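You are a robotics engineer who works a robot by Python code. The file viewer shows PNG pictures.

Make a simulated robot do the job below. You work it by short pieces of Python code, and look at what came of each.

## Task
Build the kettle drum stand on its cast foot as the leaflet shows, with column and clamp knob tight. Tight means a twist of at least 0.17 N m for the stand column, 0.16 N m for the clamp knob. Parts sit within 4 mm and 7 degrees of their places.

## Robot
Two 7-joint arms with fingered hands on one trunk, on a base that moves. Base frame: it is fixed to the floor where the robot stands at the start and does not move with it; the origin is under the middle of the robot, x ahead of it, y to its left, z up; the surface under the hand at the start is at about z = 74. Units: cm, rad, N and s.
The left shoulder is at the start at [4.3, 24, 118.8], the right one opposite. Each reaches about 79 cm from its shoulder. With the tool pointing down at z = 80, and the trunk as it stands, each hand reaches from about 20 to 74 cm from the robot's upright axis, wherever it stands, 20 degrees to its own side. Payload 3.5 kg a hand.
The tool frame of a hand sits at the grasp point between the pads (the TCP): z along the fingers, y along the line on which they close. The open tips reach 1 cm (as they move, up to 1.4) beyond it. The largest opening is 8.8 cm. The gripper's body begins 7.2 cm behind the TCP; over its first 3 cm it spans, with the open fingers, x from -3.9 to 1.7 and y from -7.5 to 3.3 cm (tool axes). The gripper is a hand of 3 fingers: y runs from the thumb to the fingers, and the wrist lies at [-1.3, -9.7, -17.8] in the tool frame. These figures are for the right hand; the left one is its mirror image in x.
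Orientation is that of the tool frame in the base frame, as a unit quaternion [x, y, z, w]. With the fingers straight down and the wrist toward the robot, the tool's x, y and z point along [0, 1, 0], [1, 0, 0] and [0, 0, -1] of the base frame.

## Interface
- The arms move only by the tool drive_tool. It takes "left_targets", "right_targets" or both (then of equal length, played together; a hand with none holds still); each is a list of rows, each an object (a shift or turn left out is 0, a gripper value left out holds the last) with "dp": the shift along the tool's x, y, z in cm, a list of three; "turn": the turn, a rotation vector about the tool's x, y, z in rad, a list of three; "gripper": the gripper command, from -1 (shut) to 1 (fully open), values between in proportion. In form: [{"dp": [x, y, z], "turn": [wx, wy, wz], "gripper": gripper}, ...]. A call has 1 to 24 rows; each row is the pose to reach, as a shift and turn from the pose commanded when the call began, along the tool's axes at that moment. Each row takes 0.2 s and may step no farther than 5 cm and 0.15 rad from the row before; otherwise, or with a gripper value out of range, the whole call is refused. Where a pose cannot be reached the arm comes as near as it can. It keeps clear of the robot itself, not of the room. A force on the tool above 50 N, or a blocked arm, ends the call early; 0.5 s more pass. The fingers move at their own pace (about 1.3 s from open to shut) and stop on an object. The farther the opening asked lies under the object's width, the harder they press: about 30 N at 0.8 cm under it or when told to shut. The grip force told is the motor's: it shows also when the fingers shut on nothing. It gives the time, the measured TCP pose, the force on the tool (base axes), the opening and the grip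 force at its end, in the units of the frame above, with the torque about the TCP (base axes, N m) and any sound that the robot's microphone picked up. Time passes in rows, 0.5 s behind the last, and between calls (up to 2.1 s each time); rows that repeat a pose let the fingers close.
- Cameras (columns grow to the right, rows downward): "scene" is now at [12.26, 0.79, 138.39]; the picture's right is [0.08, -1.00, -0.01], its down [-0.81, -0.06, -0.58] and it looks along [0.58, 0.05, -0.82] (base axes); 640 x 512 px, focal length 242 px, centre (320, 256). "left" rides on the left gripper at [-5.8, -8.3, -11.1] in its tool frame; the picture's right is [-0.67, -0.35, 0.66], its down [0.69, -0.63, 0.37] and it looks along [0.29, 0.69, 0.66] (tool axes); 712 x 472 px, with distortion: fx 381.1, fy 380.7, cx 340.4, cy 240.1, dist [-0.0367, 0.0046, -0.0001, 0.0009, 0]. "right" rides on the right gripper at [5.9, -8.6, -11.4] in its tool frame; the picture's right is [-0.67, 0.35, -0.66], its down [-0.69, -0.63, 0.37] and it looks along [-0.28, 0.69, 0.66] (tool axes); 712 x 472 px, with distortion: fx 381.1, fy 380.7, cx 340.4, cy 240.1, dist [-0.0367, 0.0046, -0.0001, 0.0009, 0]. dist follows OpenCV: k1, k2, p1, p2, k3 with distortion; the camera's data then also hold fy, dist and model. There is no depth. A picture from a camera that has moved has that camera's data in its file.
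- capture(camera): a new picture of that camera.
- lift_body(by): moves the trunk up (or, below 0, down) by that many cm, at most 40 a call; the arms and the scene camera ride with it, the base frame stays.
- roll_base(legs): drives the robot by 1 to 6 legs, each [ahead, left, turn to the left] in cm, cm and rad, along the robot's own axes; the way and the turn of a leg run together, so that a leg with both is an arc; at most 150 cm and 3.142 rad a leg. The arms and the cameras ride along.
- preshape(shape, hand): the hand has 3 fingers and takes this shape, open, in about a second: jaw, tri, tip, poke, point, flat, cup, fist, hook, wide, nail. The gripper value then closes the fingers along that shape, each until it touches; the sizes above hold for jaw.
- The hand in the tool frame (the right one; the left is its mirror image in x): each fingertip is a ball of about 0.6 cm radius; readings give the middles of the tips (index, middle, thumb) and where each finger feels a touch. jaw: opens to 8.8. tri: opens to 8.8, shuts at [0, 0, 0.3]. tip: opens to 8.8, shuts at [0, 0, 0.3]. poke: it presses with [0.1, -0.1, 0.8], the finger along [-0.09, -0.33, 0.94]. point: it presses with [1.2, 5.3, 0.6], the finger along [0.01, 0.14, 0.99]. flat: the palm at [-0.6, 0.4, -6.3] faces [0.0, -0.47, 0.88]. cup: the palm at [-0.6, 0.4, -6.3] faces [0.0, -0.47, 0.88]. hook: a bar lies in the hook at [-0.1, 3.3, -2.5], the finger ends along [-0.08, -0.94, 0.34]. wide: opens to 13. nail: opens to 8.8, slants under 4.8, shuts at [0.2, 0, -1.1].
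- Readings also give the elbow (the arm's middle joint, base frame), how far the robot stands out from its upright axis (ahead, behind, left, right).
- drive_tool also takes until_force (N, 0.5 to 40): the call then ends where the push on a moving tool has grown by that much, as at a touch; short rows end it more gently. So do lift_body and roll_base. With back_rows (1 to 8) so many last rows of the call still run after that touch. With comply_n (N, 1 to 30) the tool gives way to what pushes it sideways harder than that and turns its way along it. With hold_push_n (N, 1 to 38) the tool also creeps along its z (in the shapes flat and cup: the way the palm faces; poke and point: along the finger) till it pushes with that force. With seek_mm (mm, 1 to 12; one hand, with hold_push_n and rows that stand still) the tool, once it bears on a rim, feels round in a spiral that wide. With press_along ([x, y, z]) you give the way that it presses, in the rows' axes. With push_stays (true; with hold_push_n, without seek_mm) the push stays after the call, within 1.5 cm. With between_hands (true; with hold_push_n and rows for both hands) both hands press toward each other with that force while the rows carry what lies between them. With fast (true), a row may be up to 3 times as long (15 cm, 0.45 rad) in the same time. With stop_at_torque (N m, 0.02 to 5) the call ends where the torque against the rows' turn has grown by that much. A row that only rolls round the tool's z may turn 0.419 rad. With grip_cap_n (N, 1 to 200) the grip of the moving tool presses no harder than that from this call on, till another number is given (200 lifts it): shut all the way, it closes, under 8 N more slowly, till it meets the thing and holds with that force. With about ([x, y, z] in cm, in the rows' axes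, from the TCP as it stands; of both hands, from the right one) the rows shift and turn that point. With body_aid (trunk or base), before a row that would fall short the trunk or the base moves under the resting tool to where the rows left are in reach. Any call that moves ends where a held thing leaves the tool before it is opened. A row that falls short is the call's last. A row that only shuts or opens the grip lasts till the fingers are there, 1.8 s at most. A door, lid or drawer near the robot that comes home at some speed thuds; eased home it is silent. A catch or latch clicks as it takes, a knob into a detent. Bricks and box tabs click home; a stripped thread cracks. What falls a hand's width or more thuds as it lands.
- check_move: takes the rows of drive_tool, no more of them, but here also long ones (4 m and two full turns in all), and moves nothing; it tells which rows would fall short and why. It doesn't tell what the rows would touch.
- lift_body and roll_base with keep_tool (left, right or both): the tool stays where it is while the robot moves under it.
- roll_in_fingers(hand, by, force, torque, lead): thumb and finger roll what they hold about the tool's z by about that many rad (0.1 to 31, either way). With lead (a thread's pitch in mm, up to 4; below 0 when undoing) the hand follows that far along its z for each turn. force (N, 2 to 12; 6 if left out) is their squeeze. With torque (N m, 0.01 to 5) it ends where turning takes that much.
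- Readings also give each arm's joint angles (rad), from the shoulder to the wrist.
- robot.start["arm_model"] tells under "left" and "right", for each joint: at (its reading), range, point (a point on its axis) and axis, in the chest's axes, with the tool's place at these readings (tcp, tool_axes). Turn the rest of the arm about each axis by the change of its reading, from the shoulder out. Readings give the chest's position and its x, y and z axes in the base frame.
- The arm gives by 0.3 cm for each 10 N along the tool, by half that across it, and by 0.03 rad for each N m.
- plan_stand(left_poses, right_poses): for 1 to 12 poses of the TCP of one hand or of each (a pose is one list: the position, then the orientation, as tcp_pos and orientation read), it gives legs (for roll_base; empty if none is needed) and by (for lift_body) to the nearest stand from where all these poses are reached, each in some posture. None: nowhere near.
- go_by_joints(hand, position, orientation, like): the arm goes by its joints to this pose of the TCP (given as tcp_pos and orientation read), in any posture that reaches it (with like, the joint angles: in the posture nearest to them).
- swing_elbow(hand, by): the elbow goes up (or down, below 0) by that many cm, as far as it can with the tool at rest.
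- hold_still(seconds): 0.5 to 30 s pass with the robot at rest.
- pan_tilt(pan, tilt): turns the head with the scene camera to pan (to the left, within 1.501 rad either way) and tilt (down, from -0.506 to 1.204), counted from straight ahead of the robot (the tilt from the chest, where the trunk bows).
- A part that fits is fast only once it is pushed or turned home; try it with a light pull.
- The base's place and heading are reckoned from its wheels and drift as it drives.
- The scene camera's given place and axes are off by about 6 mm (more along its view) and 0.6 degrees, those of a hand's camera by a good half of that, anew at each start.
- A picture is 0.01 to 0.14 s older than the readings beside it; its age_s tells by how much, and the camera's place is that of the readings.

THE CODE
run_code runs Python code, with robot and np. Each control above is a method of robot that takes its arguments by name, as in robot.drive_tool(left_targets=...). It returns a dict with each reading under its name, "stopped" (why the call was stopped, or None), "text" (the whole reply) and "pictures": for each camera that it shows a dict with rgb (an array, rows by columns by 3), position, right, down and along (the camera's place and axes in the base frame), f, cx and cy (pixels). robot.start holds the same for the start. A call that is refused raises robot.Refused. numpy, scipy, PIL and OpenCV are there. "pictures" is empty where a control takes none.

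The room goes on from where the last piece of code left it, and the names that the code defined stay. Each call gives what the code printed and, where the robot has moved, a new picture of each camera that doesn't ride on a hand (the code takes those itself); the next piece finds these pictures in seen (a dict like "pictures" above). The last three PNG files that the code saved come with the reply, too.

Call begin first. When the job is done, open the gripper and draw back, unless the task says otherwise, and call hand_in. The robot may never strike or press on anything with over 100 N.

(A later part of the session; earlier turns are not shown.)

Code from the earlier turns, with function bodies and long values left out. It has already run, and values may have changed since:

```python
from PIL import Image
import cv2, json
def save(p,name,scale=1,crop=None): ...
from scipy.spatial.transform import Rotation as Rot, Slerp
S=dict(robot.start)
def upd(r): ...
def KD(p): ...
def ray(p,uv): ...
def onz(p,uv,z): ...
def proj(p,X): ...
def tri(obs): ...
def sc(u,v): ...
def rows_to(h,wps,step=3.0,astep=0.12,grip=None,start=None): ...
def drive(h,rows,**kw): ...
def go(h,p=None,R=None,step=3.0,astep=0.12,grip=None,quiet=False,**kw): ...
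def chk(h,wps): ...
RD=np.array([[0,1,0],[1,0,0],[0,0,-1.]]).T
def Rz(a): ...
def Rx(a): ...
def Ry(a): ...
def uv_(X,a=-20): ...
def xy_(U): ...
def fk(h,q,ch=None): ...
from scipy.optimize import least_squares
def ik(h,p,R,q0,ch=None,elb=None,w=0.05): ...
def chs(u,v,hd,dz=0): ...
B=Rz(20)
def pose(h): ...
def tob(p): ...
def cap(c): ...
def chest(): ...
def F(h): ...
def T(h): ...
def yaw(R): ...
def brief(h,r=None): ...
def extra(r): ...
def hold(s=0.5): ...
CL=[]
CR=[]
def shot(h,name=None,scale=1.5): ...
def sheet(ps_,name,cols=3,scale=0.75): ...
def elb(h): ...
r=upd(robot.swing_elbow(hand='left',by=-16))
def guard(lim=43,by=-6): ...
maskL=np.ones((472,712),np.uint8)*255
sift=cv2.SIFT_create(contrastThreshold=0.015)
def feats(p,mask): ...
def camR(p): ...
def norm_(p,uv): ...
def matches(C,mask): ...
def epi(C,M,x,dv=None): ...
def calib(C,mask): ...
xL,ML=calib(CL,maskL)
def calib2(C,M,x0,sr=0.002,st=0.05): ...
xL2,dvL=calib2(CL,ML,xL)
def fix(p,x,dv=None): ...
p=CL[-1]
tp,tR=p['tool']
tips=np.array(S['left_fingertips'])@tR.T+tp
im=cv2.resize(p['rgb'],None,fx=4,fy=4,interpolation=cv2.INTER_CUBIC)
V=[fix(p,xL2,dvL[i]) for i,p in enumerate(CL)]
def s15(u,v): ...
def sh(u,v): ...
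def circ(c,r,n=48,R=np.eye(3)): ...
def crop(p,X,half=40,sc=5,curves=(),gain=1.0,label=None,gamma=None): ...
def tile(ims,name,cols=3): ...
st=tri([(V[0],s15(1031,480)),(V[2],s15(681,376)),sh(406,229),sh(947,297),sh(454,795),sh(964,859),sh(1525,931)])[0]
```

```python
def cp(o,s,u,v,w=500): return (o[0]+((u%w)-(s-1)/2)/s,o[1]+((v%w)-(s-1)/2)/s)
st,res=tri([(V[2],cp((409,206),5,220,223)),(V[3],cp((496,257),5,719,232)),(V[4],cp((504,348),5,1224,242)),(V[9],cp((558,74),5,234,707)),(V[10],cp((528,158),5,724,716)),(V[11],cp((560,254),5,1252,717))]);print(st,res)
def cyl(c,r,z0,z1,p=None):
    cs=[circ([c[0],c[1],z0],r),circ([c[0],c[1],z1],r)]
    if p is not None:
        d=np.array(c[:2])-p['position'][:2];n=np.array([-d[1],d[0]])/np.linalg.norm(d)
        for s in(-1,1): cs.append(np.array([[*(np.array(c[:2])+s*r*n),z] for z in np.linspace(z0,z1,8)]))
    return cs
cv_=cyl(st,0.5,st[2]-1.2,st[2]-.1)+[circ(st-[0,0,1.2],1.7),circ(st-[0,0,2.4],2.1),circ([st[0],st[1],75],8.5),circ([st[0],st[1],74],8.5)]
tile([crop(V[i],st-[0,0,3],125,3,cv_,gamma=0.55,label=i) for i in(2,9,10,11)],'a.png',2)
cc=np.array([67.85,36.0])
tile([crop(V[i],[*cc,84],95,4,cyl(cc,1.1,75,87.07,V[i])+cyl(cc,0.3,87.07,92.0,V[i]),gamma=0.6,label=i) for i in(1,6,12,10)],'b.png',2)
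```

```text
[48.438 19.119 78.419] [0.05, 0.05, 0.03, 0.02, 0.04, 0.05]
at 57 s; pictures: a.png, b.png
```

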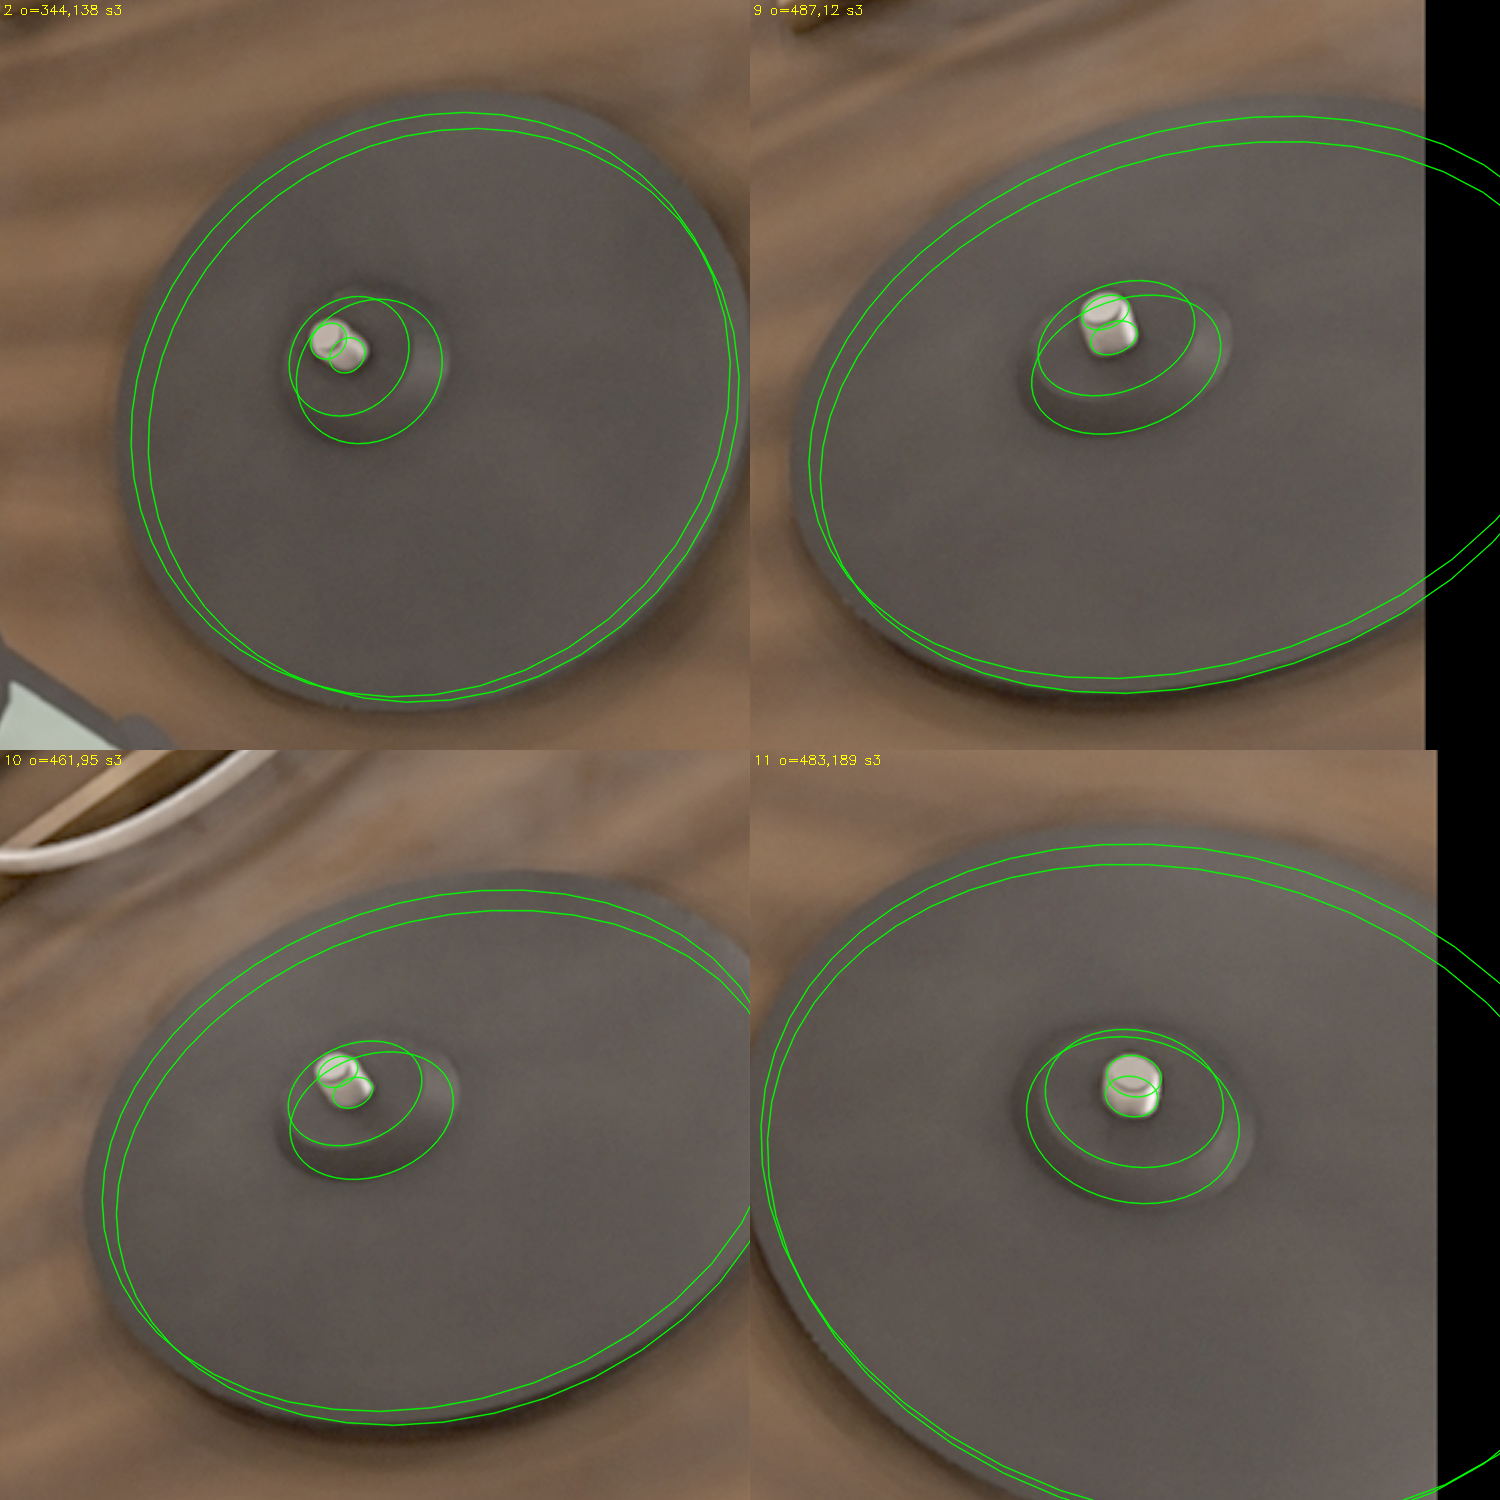

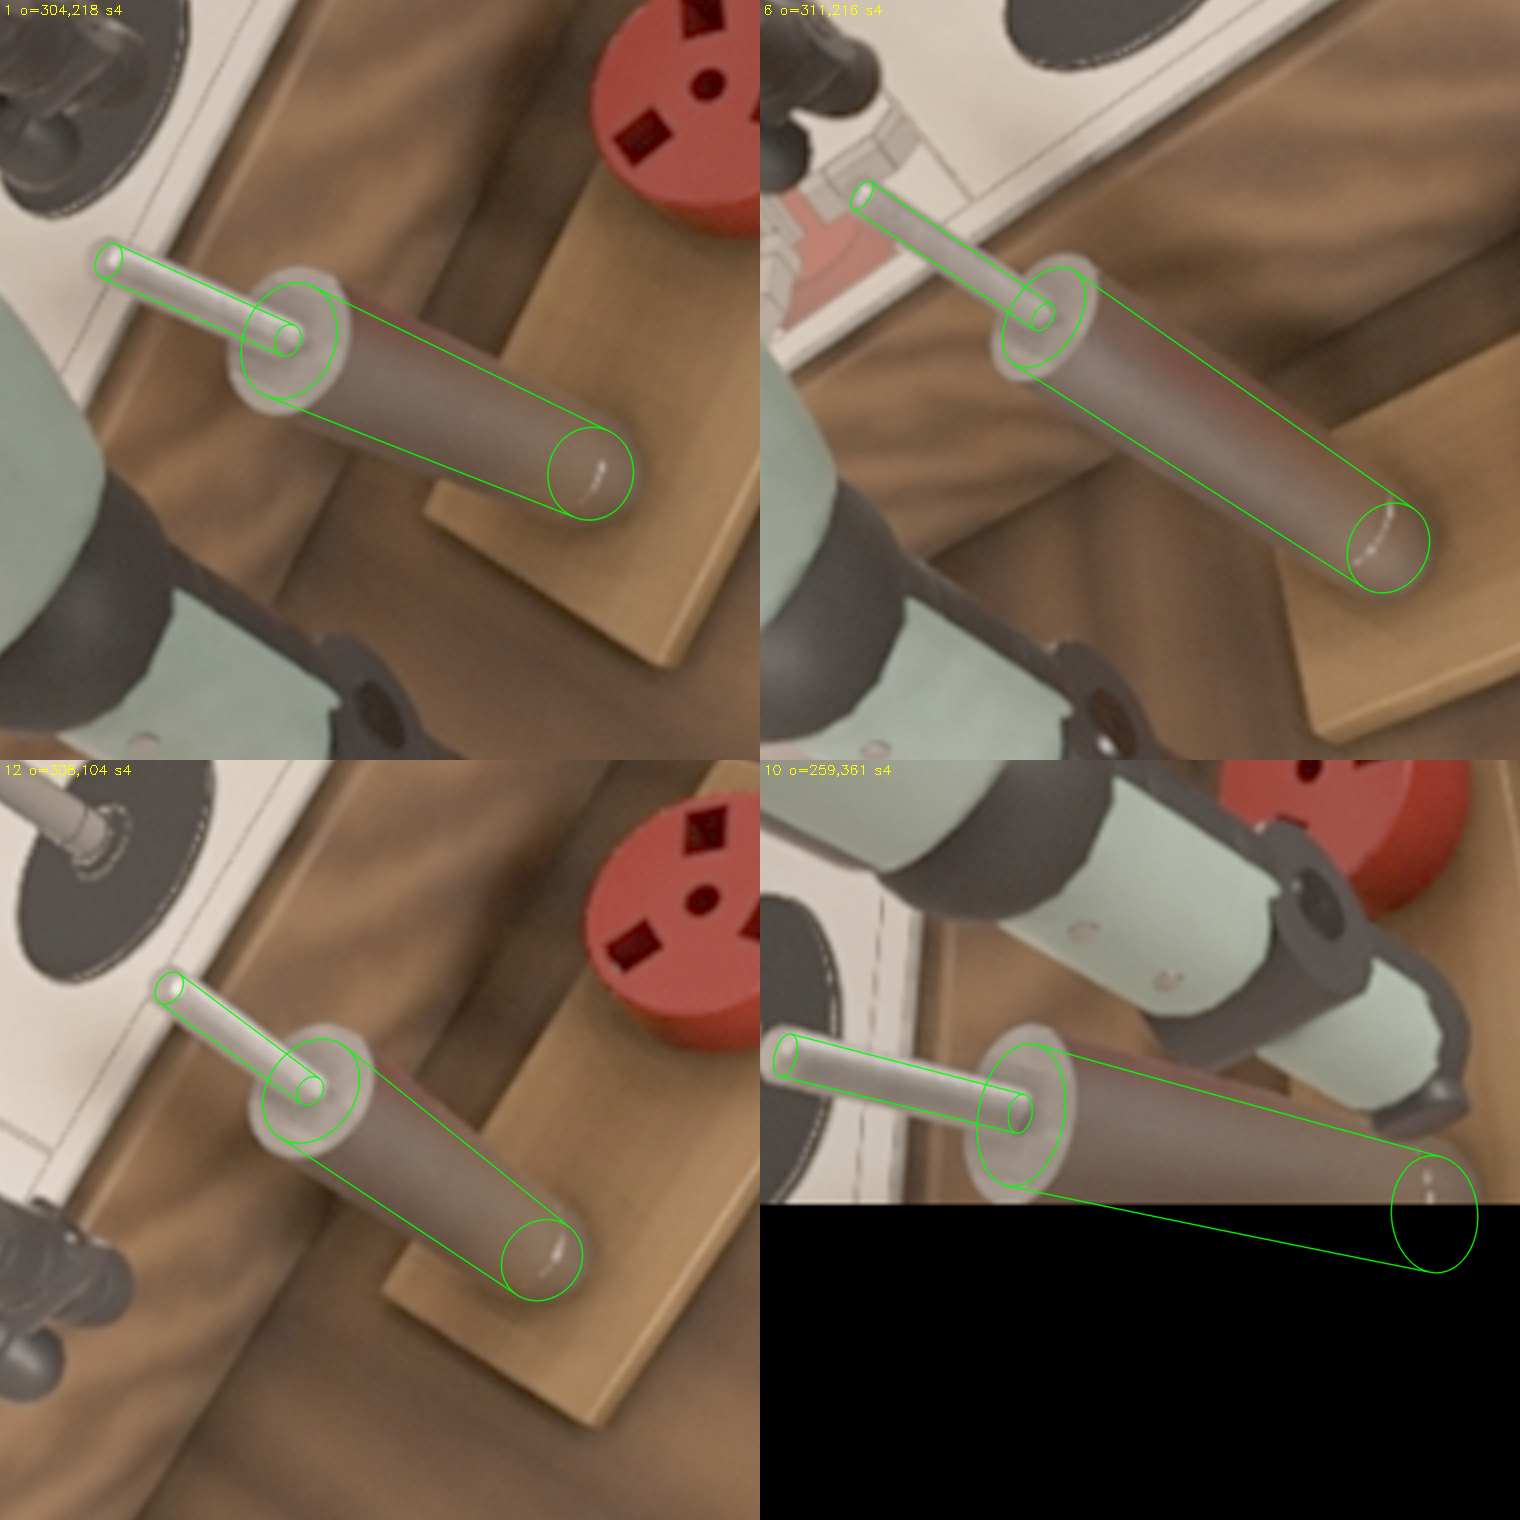

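```python
views=[([55,-5,104],Rz(10)@RD),([54,4,98],Rz(40)@RD),([50,6,94],Rz(70)@RD),([48,8,92],Rz(100)@RD),([52,8,94],Rz(80)@Ry(-20)@RD),([54,10,92],Rz(45)@Ry(-20)@RD),([50,10,90],Rz(30)@Rx(15)@RD),([52,8,92],Rz(55)@Rx(-15)@RD),([50,8,90],Rz(65)@Ry(-35)@RD)]
chk('right',views)
for p,R in views:
    r=go('right',p,R,quiet=True);shot('right');print(pose('right')[0],elb('right').round(0),S['right_joint angles'],S['stopped'])
    if r['stopped']: break
sheet(CR,'a.png')
maskR=np.ones((472,712),np.uint8)*255
cv2.fillPoly(maskR,[np.array([(712,220),(660,240),(560,175),(480,155),(450,165),(345,215),(355,262),(380,270),(350,320),(290,365),(255,415),(265,452),(350,432),(510,340),(600,450),(600,472),(712,472)])],0)
xR,MR=calib(CR,maskR);xR2,dvR=calib2(CR,MR,xR)
```

```text
right hand would fall short: row 6, 7, 8, 9 (row 6: joint 5 at its end (1 is at the shoulder); short by 1.6 cm and 0.279 rad; another posture of the arm reaches the last pose; with body_aid the robot looks for a place from which the rows are in reach)
right fingertips at the last pose, as now bent (base frame): [[52.4, -6.5, 92.7], [53.5, -7.4, 92.7], [47.0, -12.6, 87.1]]
[ 55.043  -5.155 103.97 ] [ 45. -36. 130.] [1.871, 0.805, -1.564, 2.128, -2.503, 1.525, -1.894] None
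[54.063  4.055 98.01 ] [ 48. -31. 124.] [1.731, 0.592, -1.566, 1.937, -2.494, 1.147, -2.185] None
[50.112  6.023 94.2  ] [ 48. -31. 122.] [1.67, 0.56, -1.628, 1.899, -2.257, 0.778, -2.613] None
[47.998  7.914 91.85 ] [ 44. -17. 133.] [2.183, 0.223, -2.274, 1.693, -2.297, -0.298, -1.939] None
[52.016  8.131 94.03 ] [ 47. -33. 120.] [1.611, 0.611, -1.731, 1.834, -2.546, 0.22, -2.29] None
[53.043  9.228 92.93 ] [ 43. -34. 105.] [1.077, 0.475, -1.189, 1.892, -2.866, 0.935, -2.716] None
[53.056  8.988 92.84 ] [ 43. -34. 105.] [1.072, 0.475, -1.185, 1.894, -2.864, 0.941, -2.707] None
[53.185  8.78  92.7  ] [ 43. -33. 106.] [1.117, 0.487, -1.227, 1.89, -2.868, 0.941, -2.655] None
[53.078  8.751 92.7  ] [ 43. -33. 105.] [1.082, 0.476, -1.194, 1.89, -2.861, 0.951, -2.705] None
8 4704 0.42 [-0.514 -0.181  0.3  ] [-0.328  0.464 -0.518] was 0.604
3 4624 0.411 [-0.478 -0.101  0.288] [-0.441  0.545 -0.513] was 0.596
1.5 4482 0.397 [-0.463 -0.154  0.254] [-0.441  0.551 -0.492] was 0.581
med 0.14408509887610982 [-0.346 -0.179  0.151] [-0.487  0.441 -0.473]
[[ 0.075  0.026  0.012 -0.026  0.011  0.035]
 [-0.031 -0.038 -0.02   0.075  0.034 -0.048]
 [-0.1   -0.058  0.012 -0.022 -0.05  -0.012]
 [ 0.068  0.014 -0.022 -0.004  0.006  0.028]
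 [ 0.038 -0.025 -0.    -0.017  0.037 -0.015]
 [-0.118  0.1   -0.011  0.036  0.013  0.015]
 [ 0.054  0.042  0.056 -0.003 -0.032  0.04 ]
 [-0.035 -0.053  0.031  0.032  0.019 -0.012]
 [ 0.058  0.023 -0.049 -0.044 -0.084 -0.029]]
at 73 s; pictures: scene, a.png
```

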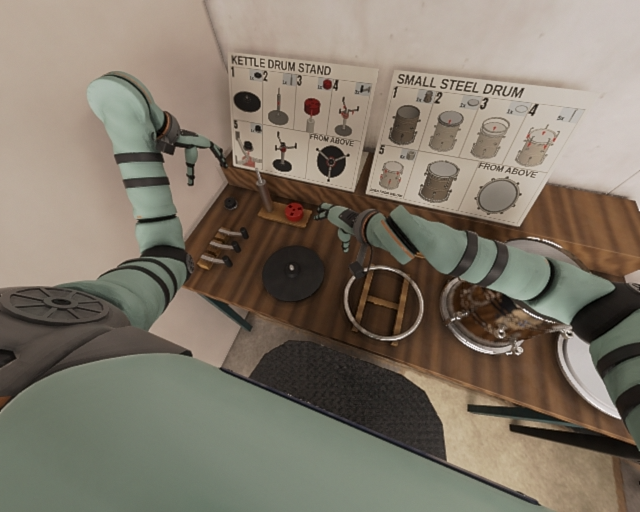

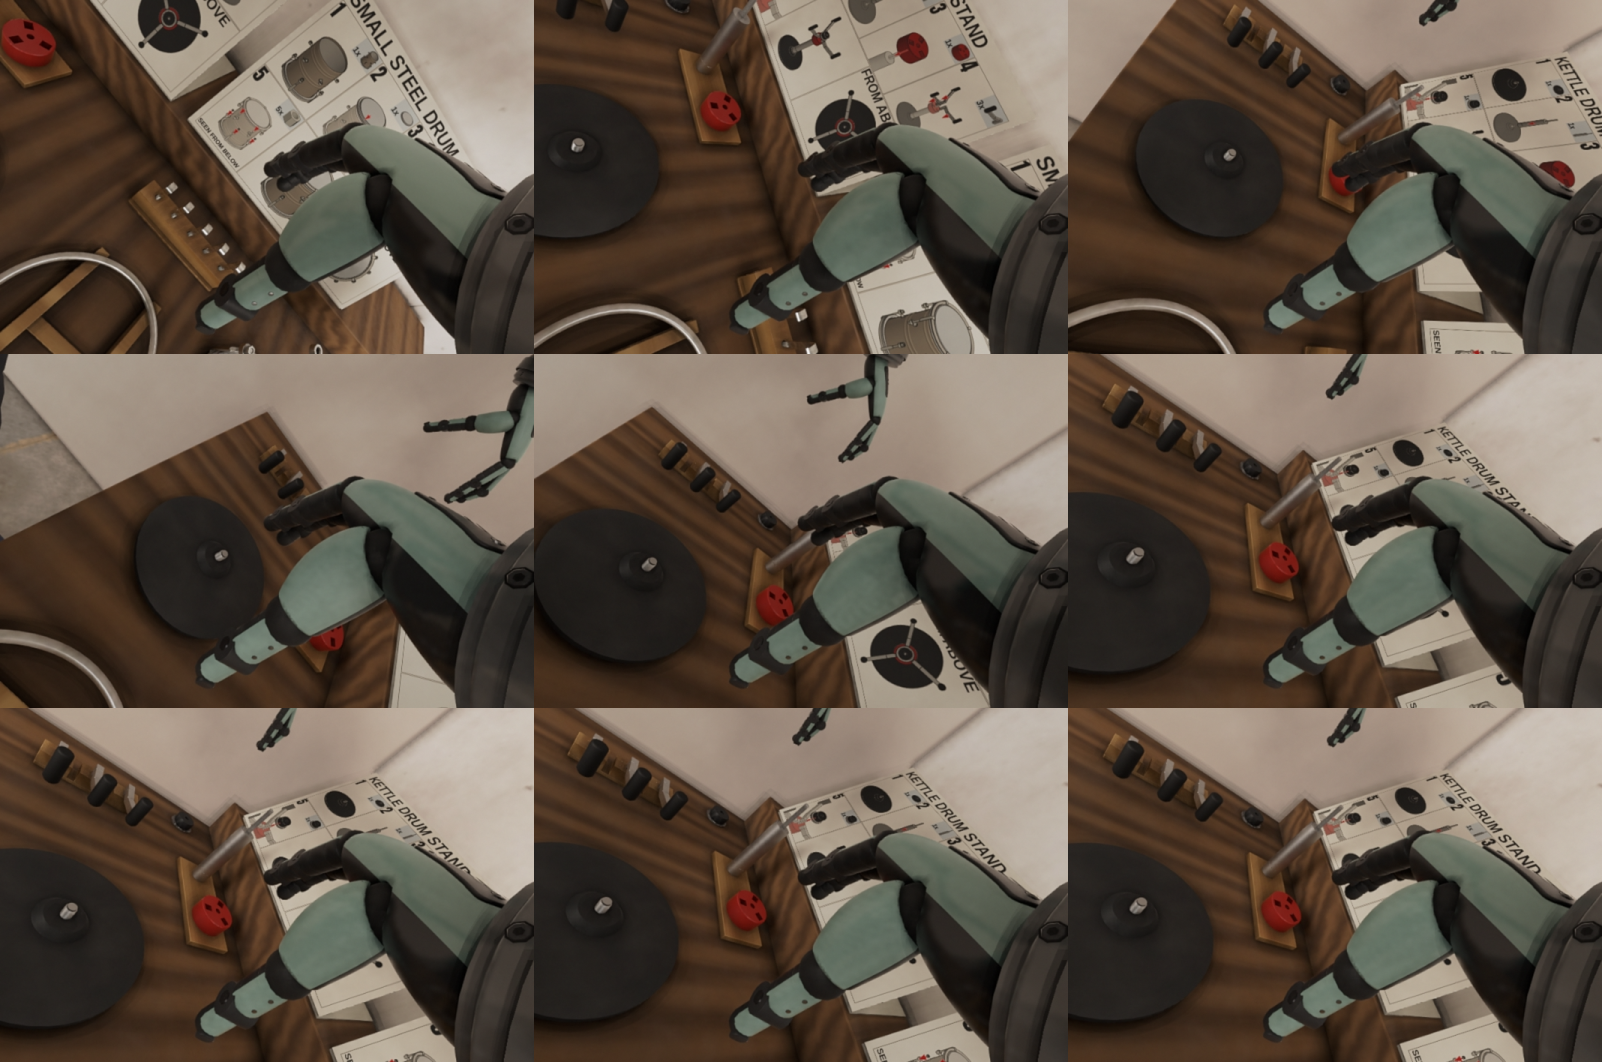

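```python
def reach(h,wps):
    rows=[];p0,R0=pose(h)
    for p,R in wps: rows.append({'dp':(R0.T@(np.array(p)-p0)).tolist(),'turn':Rot.from_matrix(R0.T@R).as_rotvec().tolist()})
    t=robot.check_move(**{h+'_targets':rows})['text']
    return t.startswith('every row is in reach'),t.split('\n')[0]
def go(h,p=None,R=None,step=3.0,astep=0.12,grip=None,quiet=False,chunk=8,check=True,lim=44,**kw):
    p0,R0=pose(h)
    p=p0 if p is None else np.array(p,float); R=R0 if R is None else R
    if check:
        ok,t=reach(h,[(p,R)])
        if not ok: raise RuntimeError(t)
    for it in range(20):
        rows=rows_to(h,[(p,R)],step,astep,grip)
        n=len(rows) if len(rows)<=chunk+2 else chunk
        n=min(n,24)
        r=drive(h,rows[:n],**kw)
        if r['stopped']: break
        if h=='left' and lim and elb('left')[1]>lim: guard(lim)
        if n==len(rows): break
    p1,R1=pose(h)
    if not quiet or r['stopped']:
        brief(h); print('   err',p1-p,round(float(np.linalg.norm(Rot.from_matrix(R1.T@R).as_rotvec())),3))
    return r
# joint fit
CC=V+CR;nl=len(V)
Fs=[feats(p,maskL) for p in V]+[feats(p,maskR) for p in CR];bf=cv2.BFMatcher();MX=[]
for i in range(nl):
    for j in range(nl,len(CC)):
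        mm=[a for a,b in bf.knnMatch(Fs[i][1],Fs[j][1],k=2) if a.distance<0.7*b.distance]
        if len(mm)>=5: MX.append((i,j,norm_(CC[i],Fs[i][0][[m.queryIdx for m in mm]]),norm_(CC[j],Fs[j][0][[m.trainIdx for m in mm]])))
def allv(x,dv): return V+[fix(p,x,dv[i]) for i,p in enumerate(CR)]
e=epi(allv(xR2,dvR),MX,np.zeros(6));print(len(np.concatenate(e)),np.median(abs(np.concatenate(e))))
MX=[(i,j,a[abs(r)<4],b[abs(r)<4]) for (i,j,a,b),r in zip(MX,e) if (abs(r)<4).sum()>3]
MM=MX+[(i+nl,j+nl,a,b) for i,j,a,b in MR]
def f(z):
    dv=z[6:].reshape(-1,6)
    return np.concatenate(epi(allv(z[:6],dv),MM,np.zeros(6))+[z[:3]/0.008,z[3:6]/0.6,(dv[:,:3]/0.002).ravel(),(dv[:,3:]/0.05).ravel()])
s=least_squares(f,np.r_[xR2,dvR.ravel()],loss='soft_l1',x_scale=np.r_[[.01]*3,[.4]*3,([.002]*3+[.05]*3)*len(CR)],max_nfev=30)
xR3=s.x[:6];dvR3=s.x[6:].reshape(-1,6);print(np.degrees(xR3[:3]),xR3[3:],np.median(abs(np.concatenate(epi(allv(xR3,dvR3),MX,np.zeros(6))))));print(np.c_[np.degrees(dvR3[:,:3]),dvR3[:,3:]])
W=[fix(p,xR3,dvR3[i]) for i,p in enumerate(CR)]
XC={'left':xL2,'right':xR3}
def look(h,wait=0.5):
    if wait: hold(wait)
    p=cap(h);return fix(p,XC[h])
tile([crop(W[i],st-[0,0,1],40,5,cyl(st,0.5,st[2]-1.2,st[2]-.1),gamma=0.55,label=i) for i in(1,2,3,4,5,6)],'a.png')
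```

```text
8540 7.110317462594117
[-0.359 -0.231 -0.045] [-0.288  0.039 -0.588] 0.21047160847443902
[[ 0.073  0.039  0.121 -0.113 -0.     0.077]
 [-0.071  0.093 -0.045  0.095  0.06  -0.026]
 [ 0.025 -0.157 -0.025 -0.072 -0.164 -0.147]
 [ 0.205 -0.022 -0.089  0.022  0.029 -0.142]
 [-0.02  -0.171  0.002 -0.046  0.149 -0.032]
 [-0.099  0.114  0.006  0.046  0.004  0.044]
 [ 0.072  0.049  0.074 -0.007 -0.05   0.072]
 [-0.028 -0.016  0.027  0.024  0.014  0.048]
 [ 0.072  0.024 -0.035 -0.04  -0.099 -0.002]]
at 73 s; pictures: a.png
```

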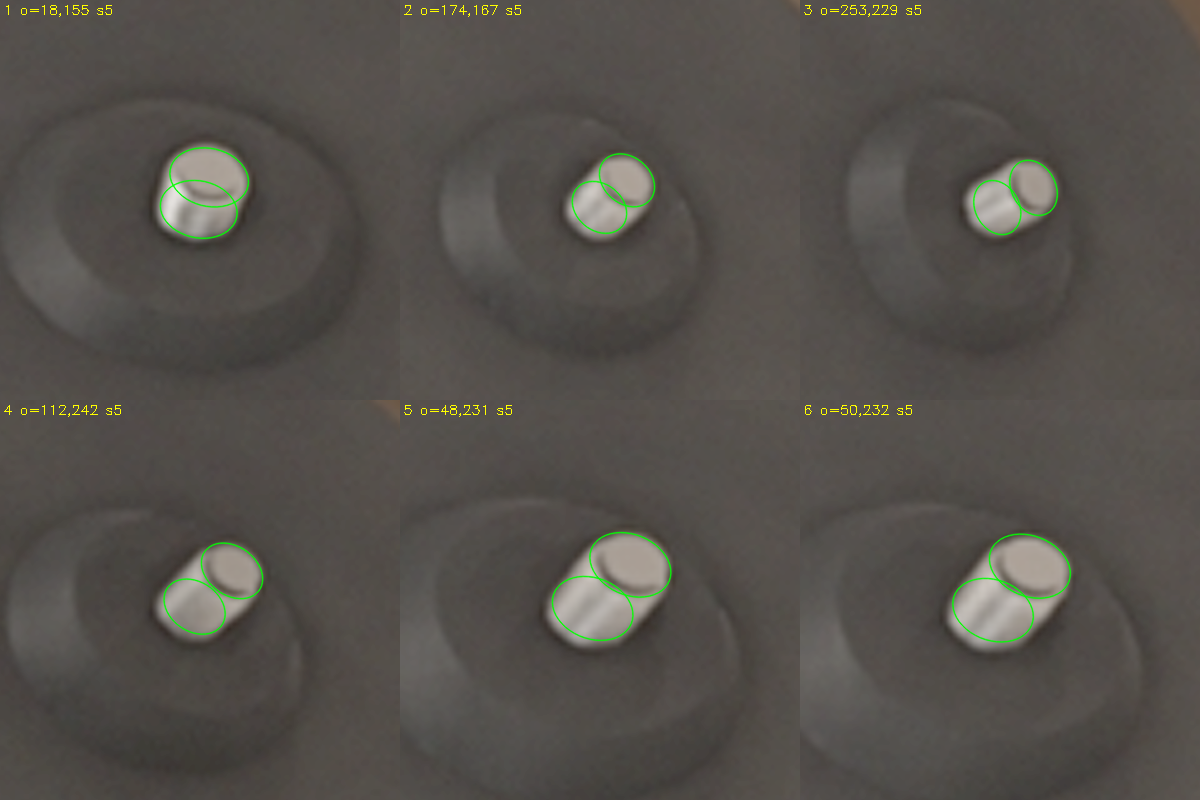

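```python
go('right',[52,3,96],Rz(80)@Ry(-20)@RD)
go('left',[52,30,94],RD)
def grip(h,g,n=1,**kw):
    r=drive(h,[{'gripper':g}]*n,**kw);return r
def gw(w): return float(np.clip(w/8.8*2-1,-1,1))
ims=[]
for shp in('jaw','tri','tip'):
    upd(robot.preshape(shape=shp,hand='left'))
    grip('left',gw(2.8));print(shp,S['left_opening'],S['left_fingertips'])
    p=look('right');tp,tR=pose('left')
    ims.append(crop(p,tp+[0,0,4],100,3,cyl(tp,1.4,tp[2]-11.3,tp[2]+0.7,p)+cyl(tp,.4,tp[2]+.7,tp[2]+5.8,p),gamma=0.7,label=shp))
    p=look('left',0)
    ims.append(crop(p,tp+[0,0,0],150,2,cyl(tp,1.4,tp[2]-11.3,tp[2]+0.7,p)+cyl(tp,.4,tp[2]+.7,tp[2]+5.8,p),gamma=0.7,label=shp))
tile(ims[::2]+ims[1::2],'a.png')
```

```text
right p [52.155  3.042 96.01 ] yaw 79.9 z [ 0.062  0.339 -0.939] F [-0.3  0.3 -0.4] T [ 0.022 -0.003  0.03 ] open 8.77 gf 0.1 elb [ 45. -39. 118.] stop None
   err [0.155 0.042 0.01 ] 0.004
left p [52.157 29.966 94.18 ] yaw 0.3 z [-0.001 -0.004 -1.   ] F [-0.8 -0.3  0.4] T [ 0.005  0.044 -0.02 ] open 8.78 gf 0.1 elb [22. 31. 91.] stop None
   err [ 0.157 -0.034  0.18 ] 0.007
jaw 2.81 [[-0.46, 1.89, 0.31], [1.01, 1.96, 0.29], [-0.01, -1.89, 0.21]]
tri 2.69 [[-0.68, 1.87, 0.29], [0.65, 1.99, 0.26], [0.03, -1.94, 0.2]]
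tip 2.44 [[0.01, 1.84, 0.28], [0.71, -0.29, -3.99], [-0.08, -1.8, 0.34]]
at 86 s; pictures: scene, a.png
```

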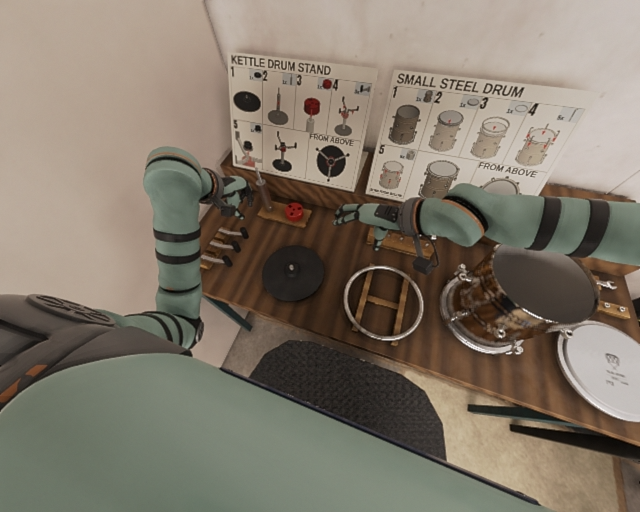

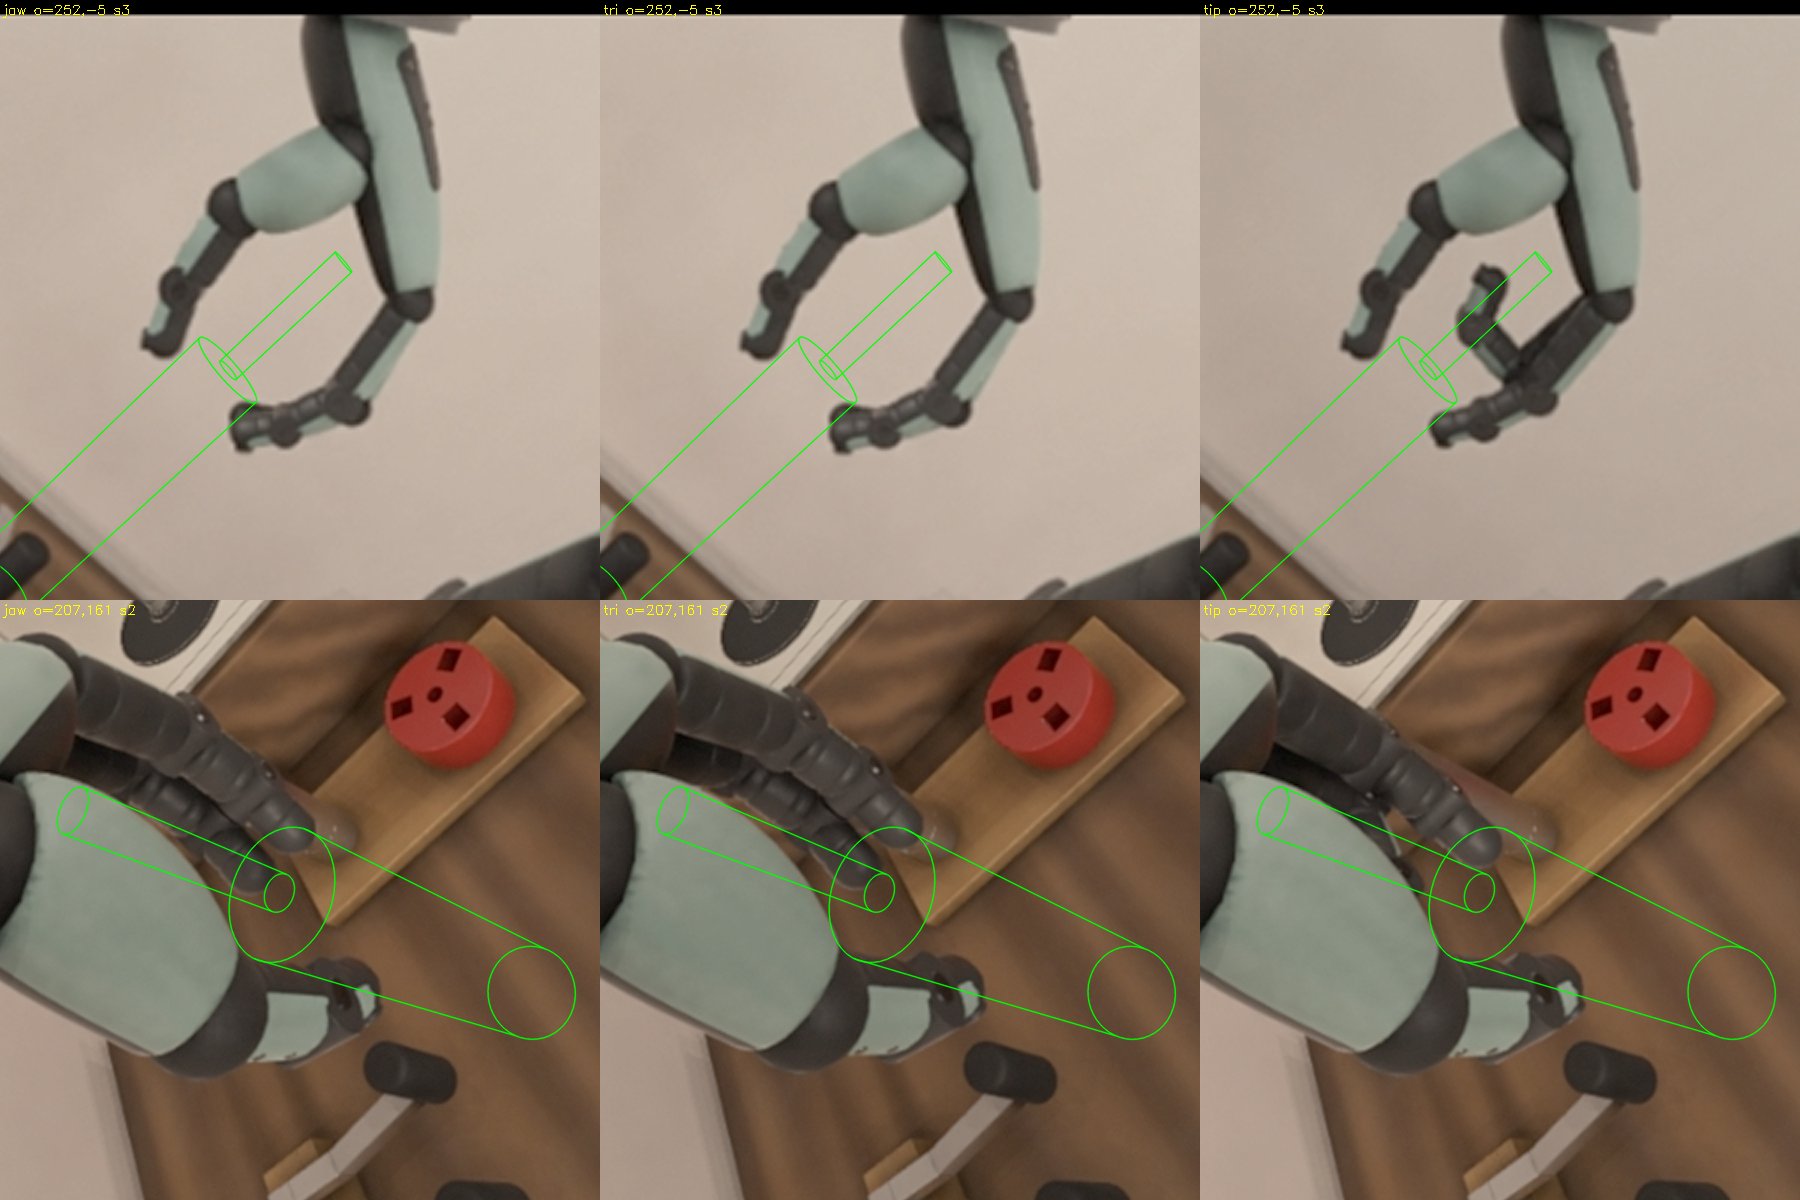

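```python
upd(robot.preshape(shape='tri',hand='left'));grip('left',gw(4.5));hold()
def balls(p,h):
    tp,tR=pose(h);tips=np.array(S[h+'_fingertips'])@tR.T+tp;cs=[]
    for X in tips:
        d=X-p['position'];d/=np.linalg.norm(d);a=np.cross(d,[0,0,1]);a/=np.linalg.norm(a);cs.append(circ(X,0.6,24,np.stack([a,np.cross(d,a),d],1)))
    return cs
p0=cap('right');ims=[]
for x in(xR2,xR3):
    p=fix(p0,x)
    ims.append(crop(p,pose('left')[0],50,5,balls(p,'left'),gamma=0.7,label='L'))
    ims.append(crop(p,(375,235),50,5,balls(p,'right'),gamma=0.7,label='R'))
    ims.append(crop(p,(285,420),50,5,balls(p,'right'),gamma=0.7,label='R'))
    ims.append(crop(p,[67.85,36,87],50,5,cyl([67.85,36],1.4,75.1,87.1,p)+cyl([67.85,36],.4,87.1,92.2,p)+[circ([68.2,26.84,77.6],2.3)],gamma=0.7,label='col'))
tile(ims,'a.png',4)
```

```text
at 89 s; pictures: scene, a.png
```

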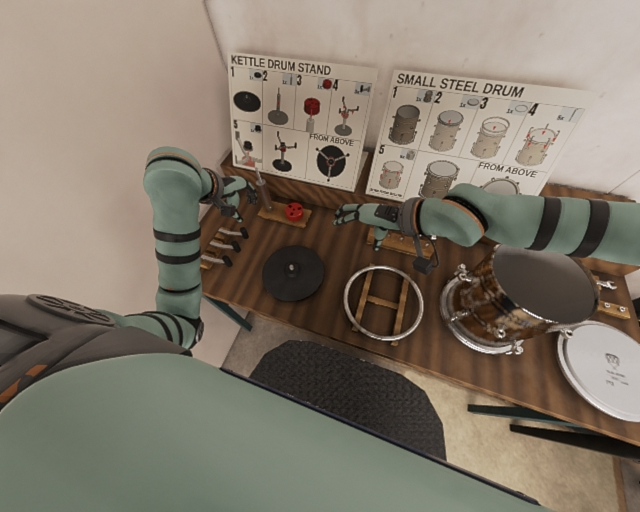

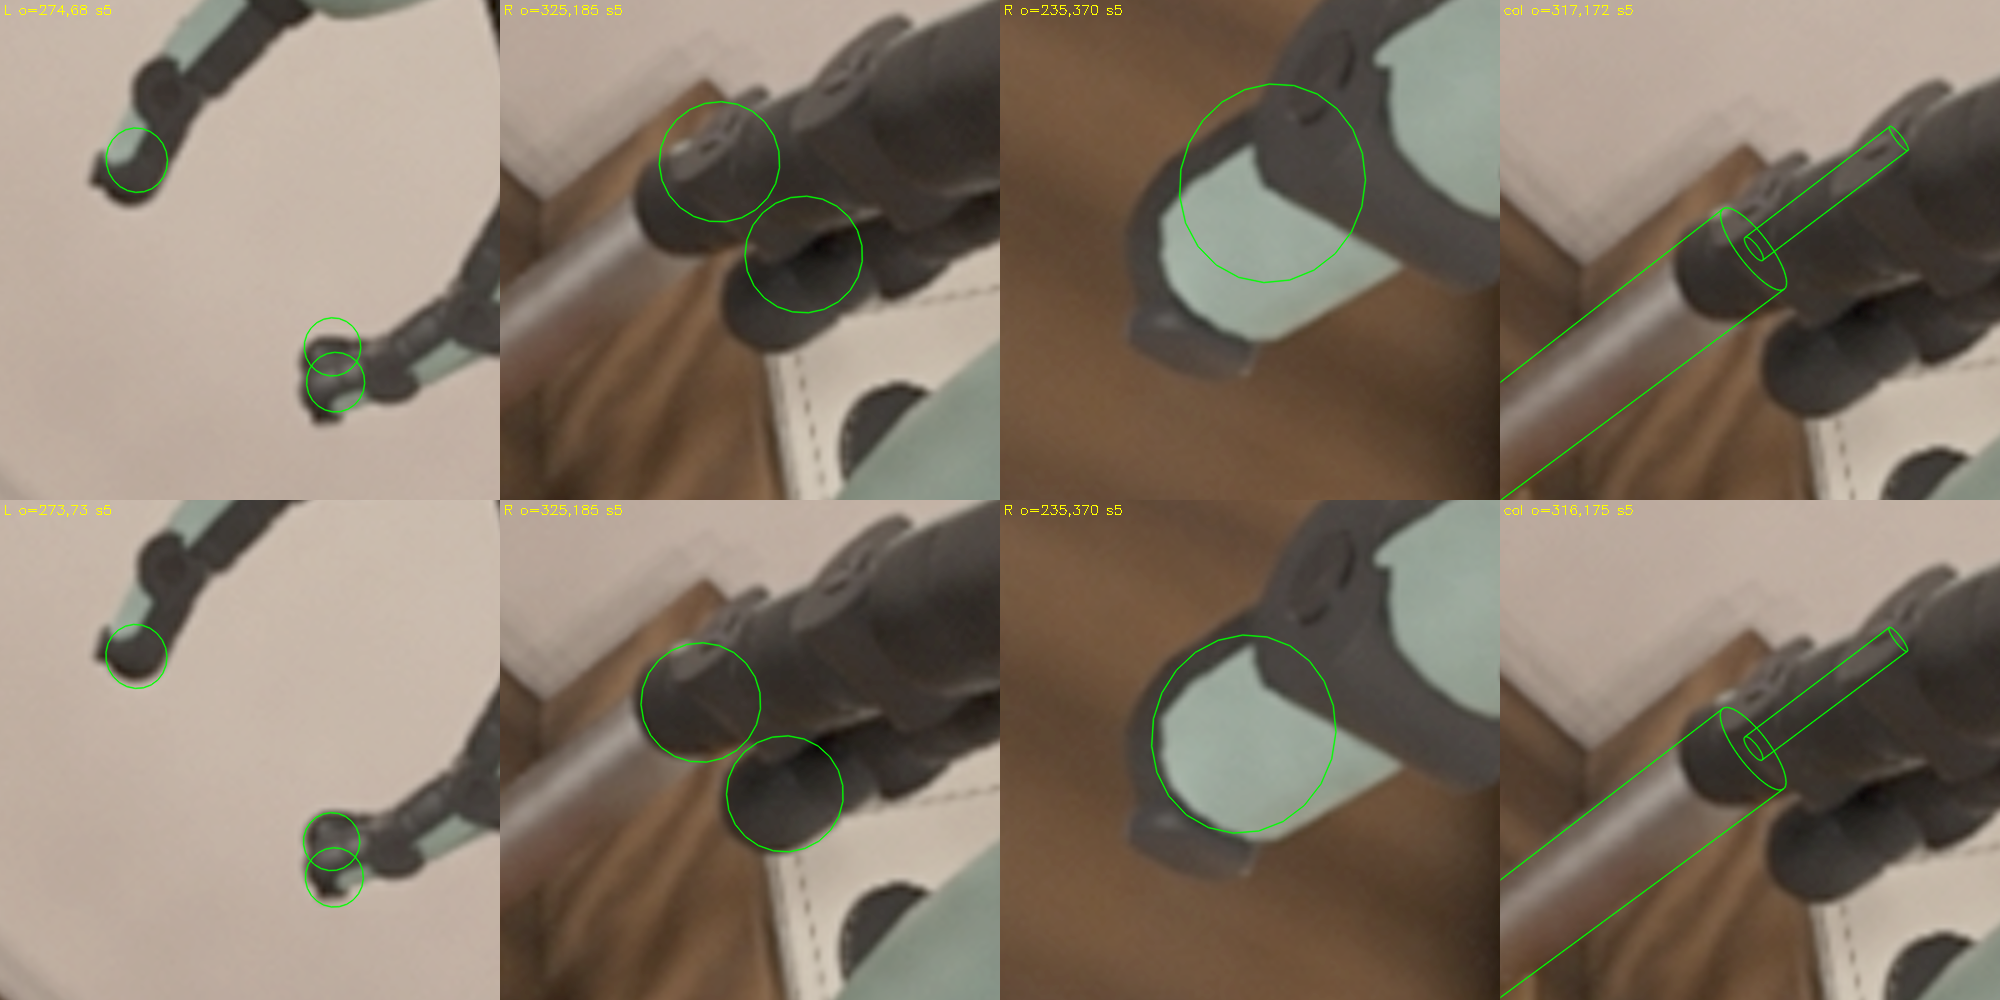

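```python
COL=np.array([67.85,36.0])
grip('left',gw(5.4))
go('left',[60,34,97],RD,quiet=True)
go('left',[*COL,96],RD)
go('left',[*COL,90],RD,step=1.5,until_force=4)
p=look('left');q=look('right',0)
def colm(p,c=COL,zb=75.1): return cyl(c,1.4,zb,zb+12,p)+cyl(c,.4,zb+12,zb+17.1,p)
tile([crop(p,[*COL,86],120,3,colm(p)+balls(p,'left'),gamma=0.7),crop(q,[*COL,88],120,3,colm(q)+balls(q,'left'),gamma=0.7)],'a.png',2)
```

```text
left p [67.758 35.9   95.99 ] yaw 0.0 z [ 0.001  0.002 -1.   ] F [0.1 0.5 0.3] T [0.019 0.007 0.05 ] open 5.6 gf 0.1 elb [34. 33. 98.] stop None
   err [-0.092 -0.1   -0.01 ] 0.002
left p [67.888 36.011 90.12 ] yaw 0.2 z [ 0.004  0.002 -1.   ] F [-0.2 -0.2  0.1] T [-0.005 -0.044 -0.01 ] open 5.6 gf 0.0 elb [32. 33. 96.] stop None
   err [0.038 0.011 0.12 ] 0.006
at 95 s; pictures: scene, a.png
```

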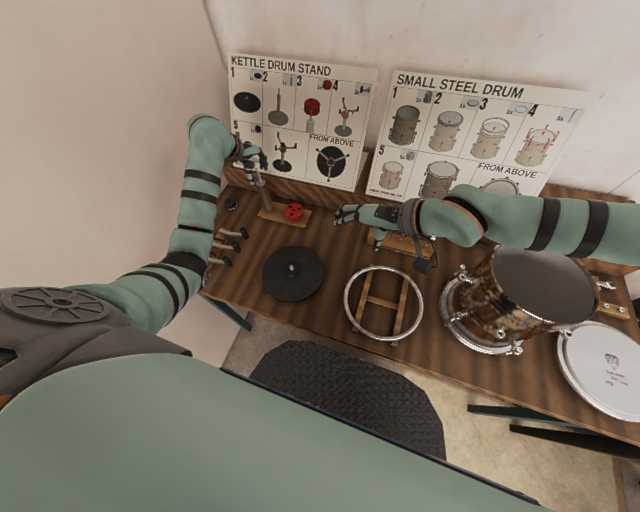

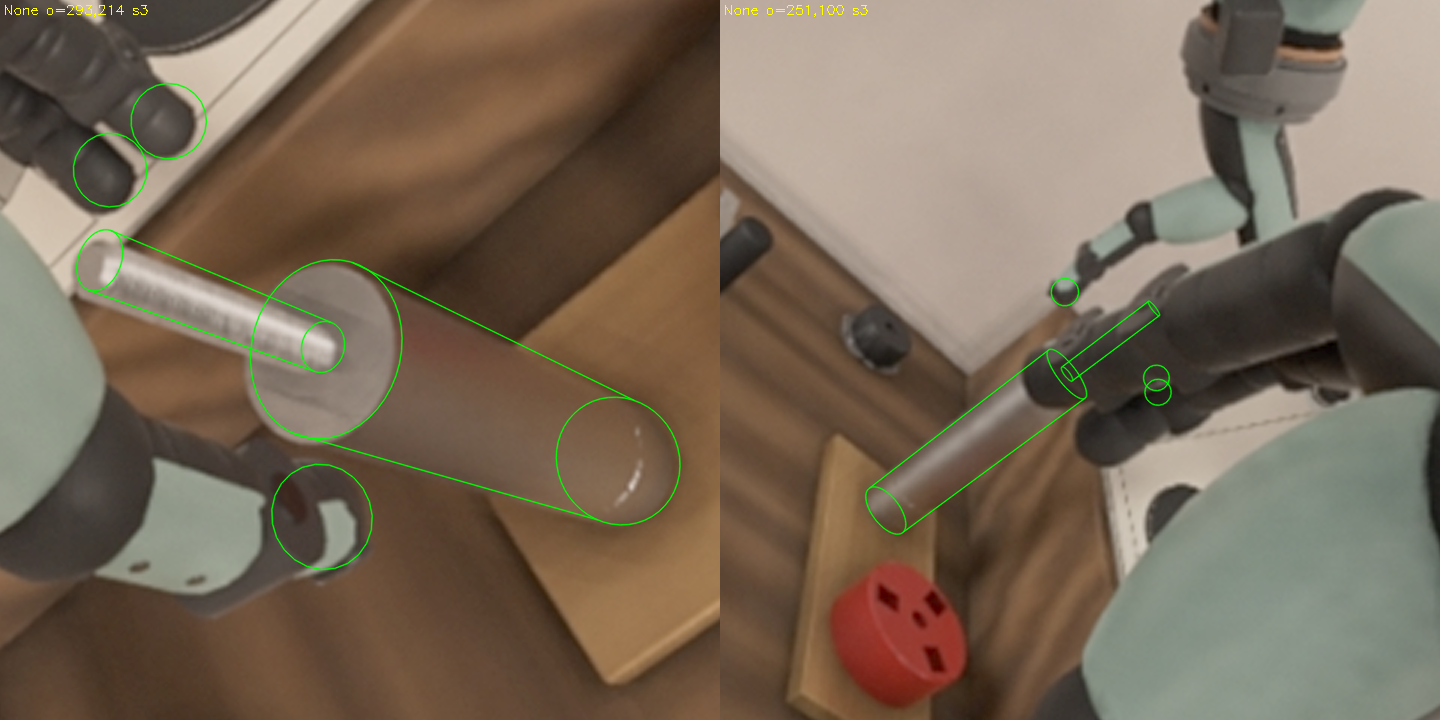

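```python
upd(robot.preshape(shape='fist',hand='right'))
COL=np.array([67.85,36.1])
go('left',[*COL,86.3],RD,step=0.8,until_force=3)
q=look('right')
tile([crop(q,[*COL,88],120,3,colm(q,COL)+balls(q,'left'),gamma=0.7)],'b.png',1)
print(S['left_fingertips'])
```

```text
left p [67.835 36.098 86.33 ] yaw -0.4 z [-0.006 -0.001 -1.   ] F [-0.1  0.5 -0.1] T [-0.025 -0.02   0.   ] open 5.6 gf 0.1 elb [31. 32. 96.] stop None
   err [-0.015 -0.002  0.03 ] 0.008
[[-0.68, 3.19, 0.37], [0.64, 3.32, 0.35], [0.02, -3.43, 0.27]]
at 99 s; pictures: scene, b.png
```

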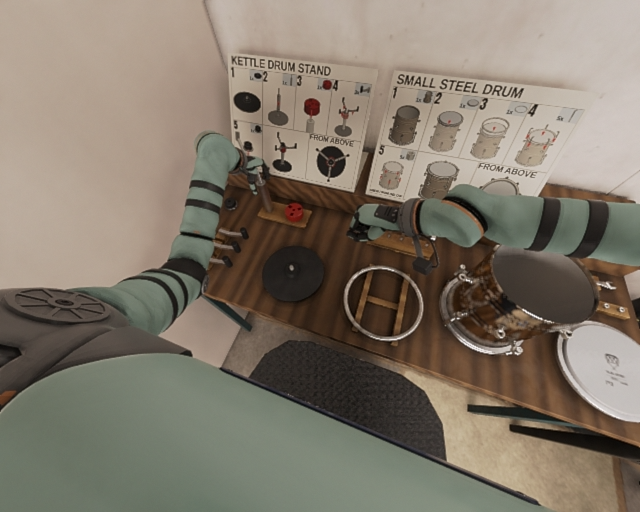

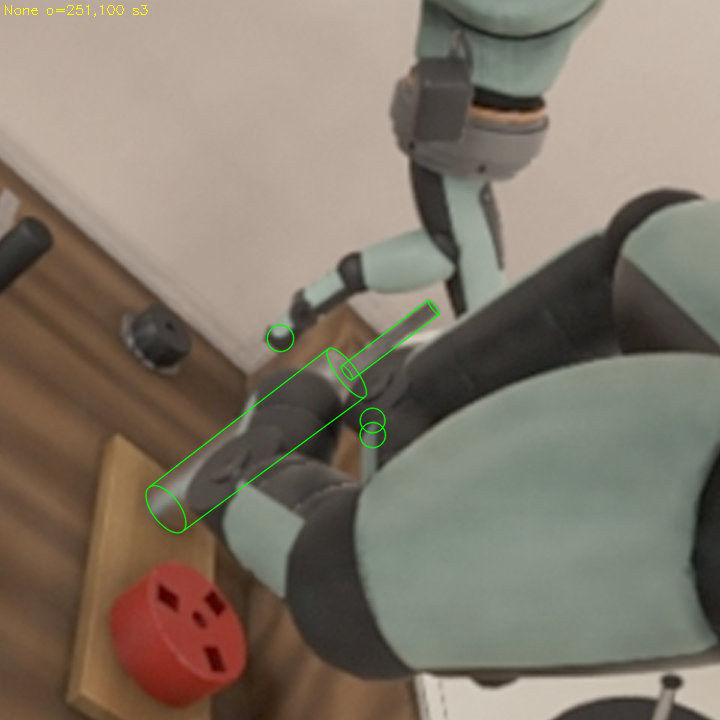

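```python
upd(robot.preshape(shape='wide',hand='right'))
r=drive('left',[{'gripper':gw(w)} for w in (5,4.5,4,3.6,3.3,3.0,2.8,2.6,2.4)]+[{'gripper':-1}]*2,grip_cap_n=25);brief('left');extra(r);print(S['left_fingertips'])
p=look('left');q=look('right',0)
tile([crop(p,[*COL,84],120,3,colm(p,COL)+balls(p,'left'),gamma=0.7),crop(q,[*COL,85],120,3,colm(q,COL)+balls(q,'left'),gamma=0.7)],'a.png',2)
```

```text
left p [67.815 36.123 86.35 ] yaw -0.4 z [-0.006 -0.001 -1.   ] F [-0.5  0.4 -0.1] T [-0.003 -0.022 -0.02 ] open 2.09 gf 17.5 elb [31. 32. 96.] stop None
   | left_mean force: [0.0, 0.11, 0.06]
   | left_touch: [[-0.63, 1.41, 0.25], [0.65, 1.33, 0.24], [-0.07, -1.21, 0.24]]
   | right_mean force: [0.14, 0.11, -0.01]
   | left joints allow a turn about the tool's z of: [1.396, -2.269]
[[-0.82, 1.7, 0.31], [0.85, 1.59, 0.21], [0.05, -1.6, 0.23]]
at 104 s; pictures: scene, a.png
```

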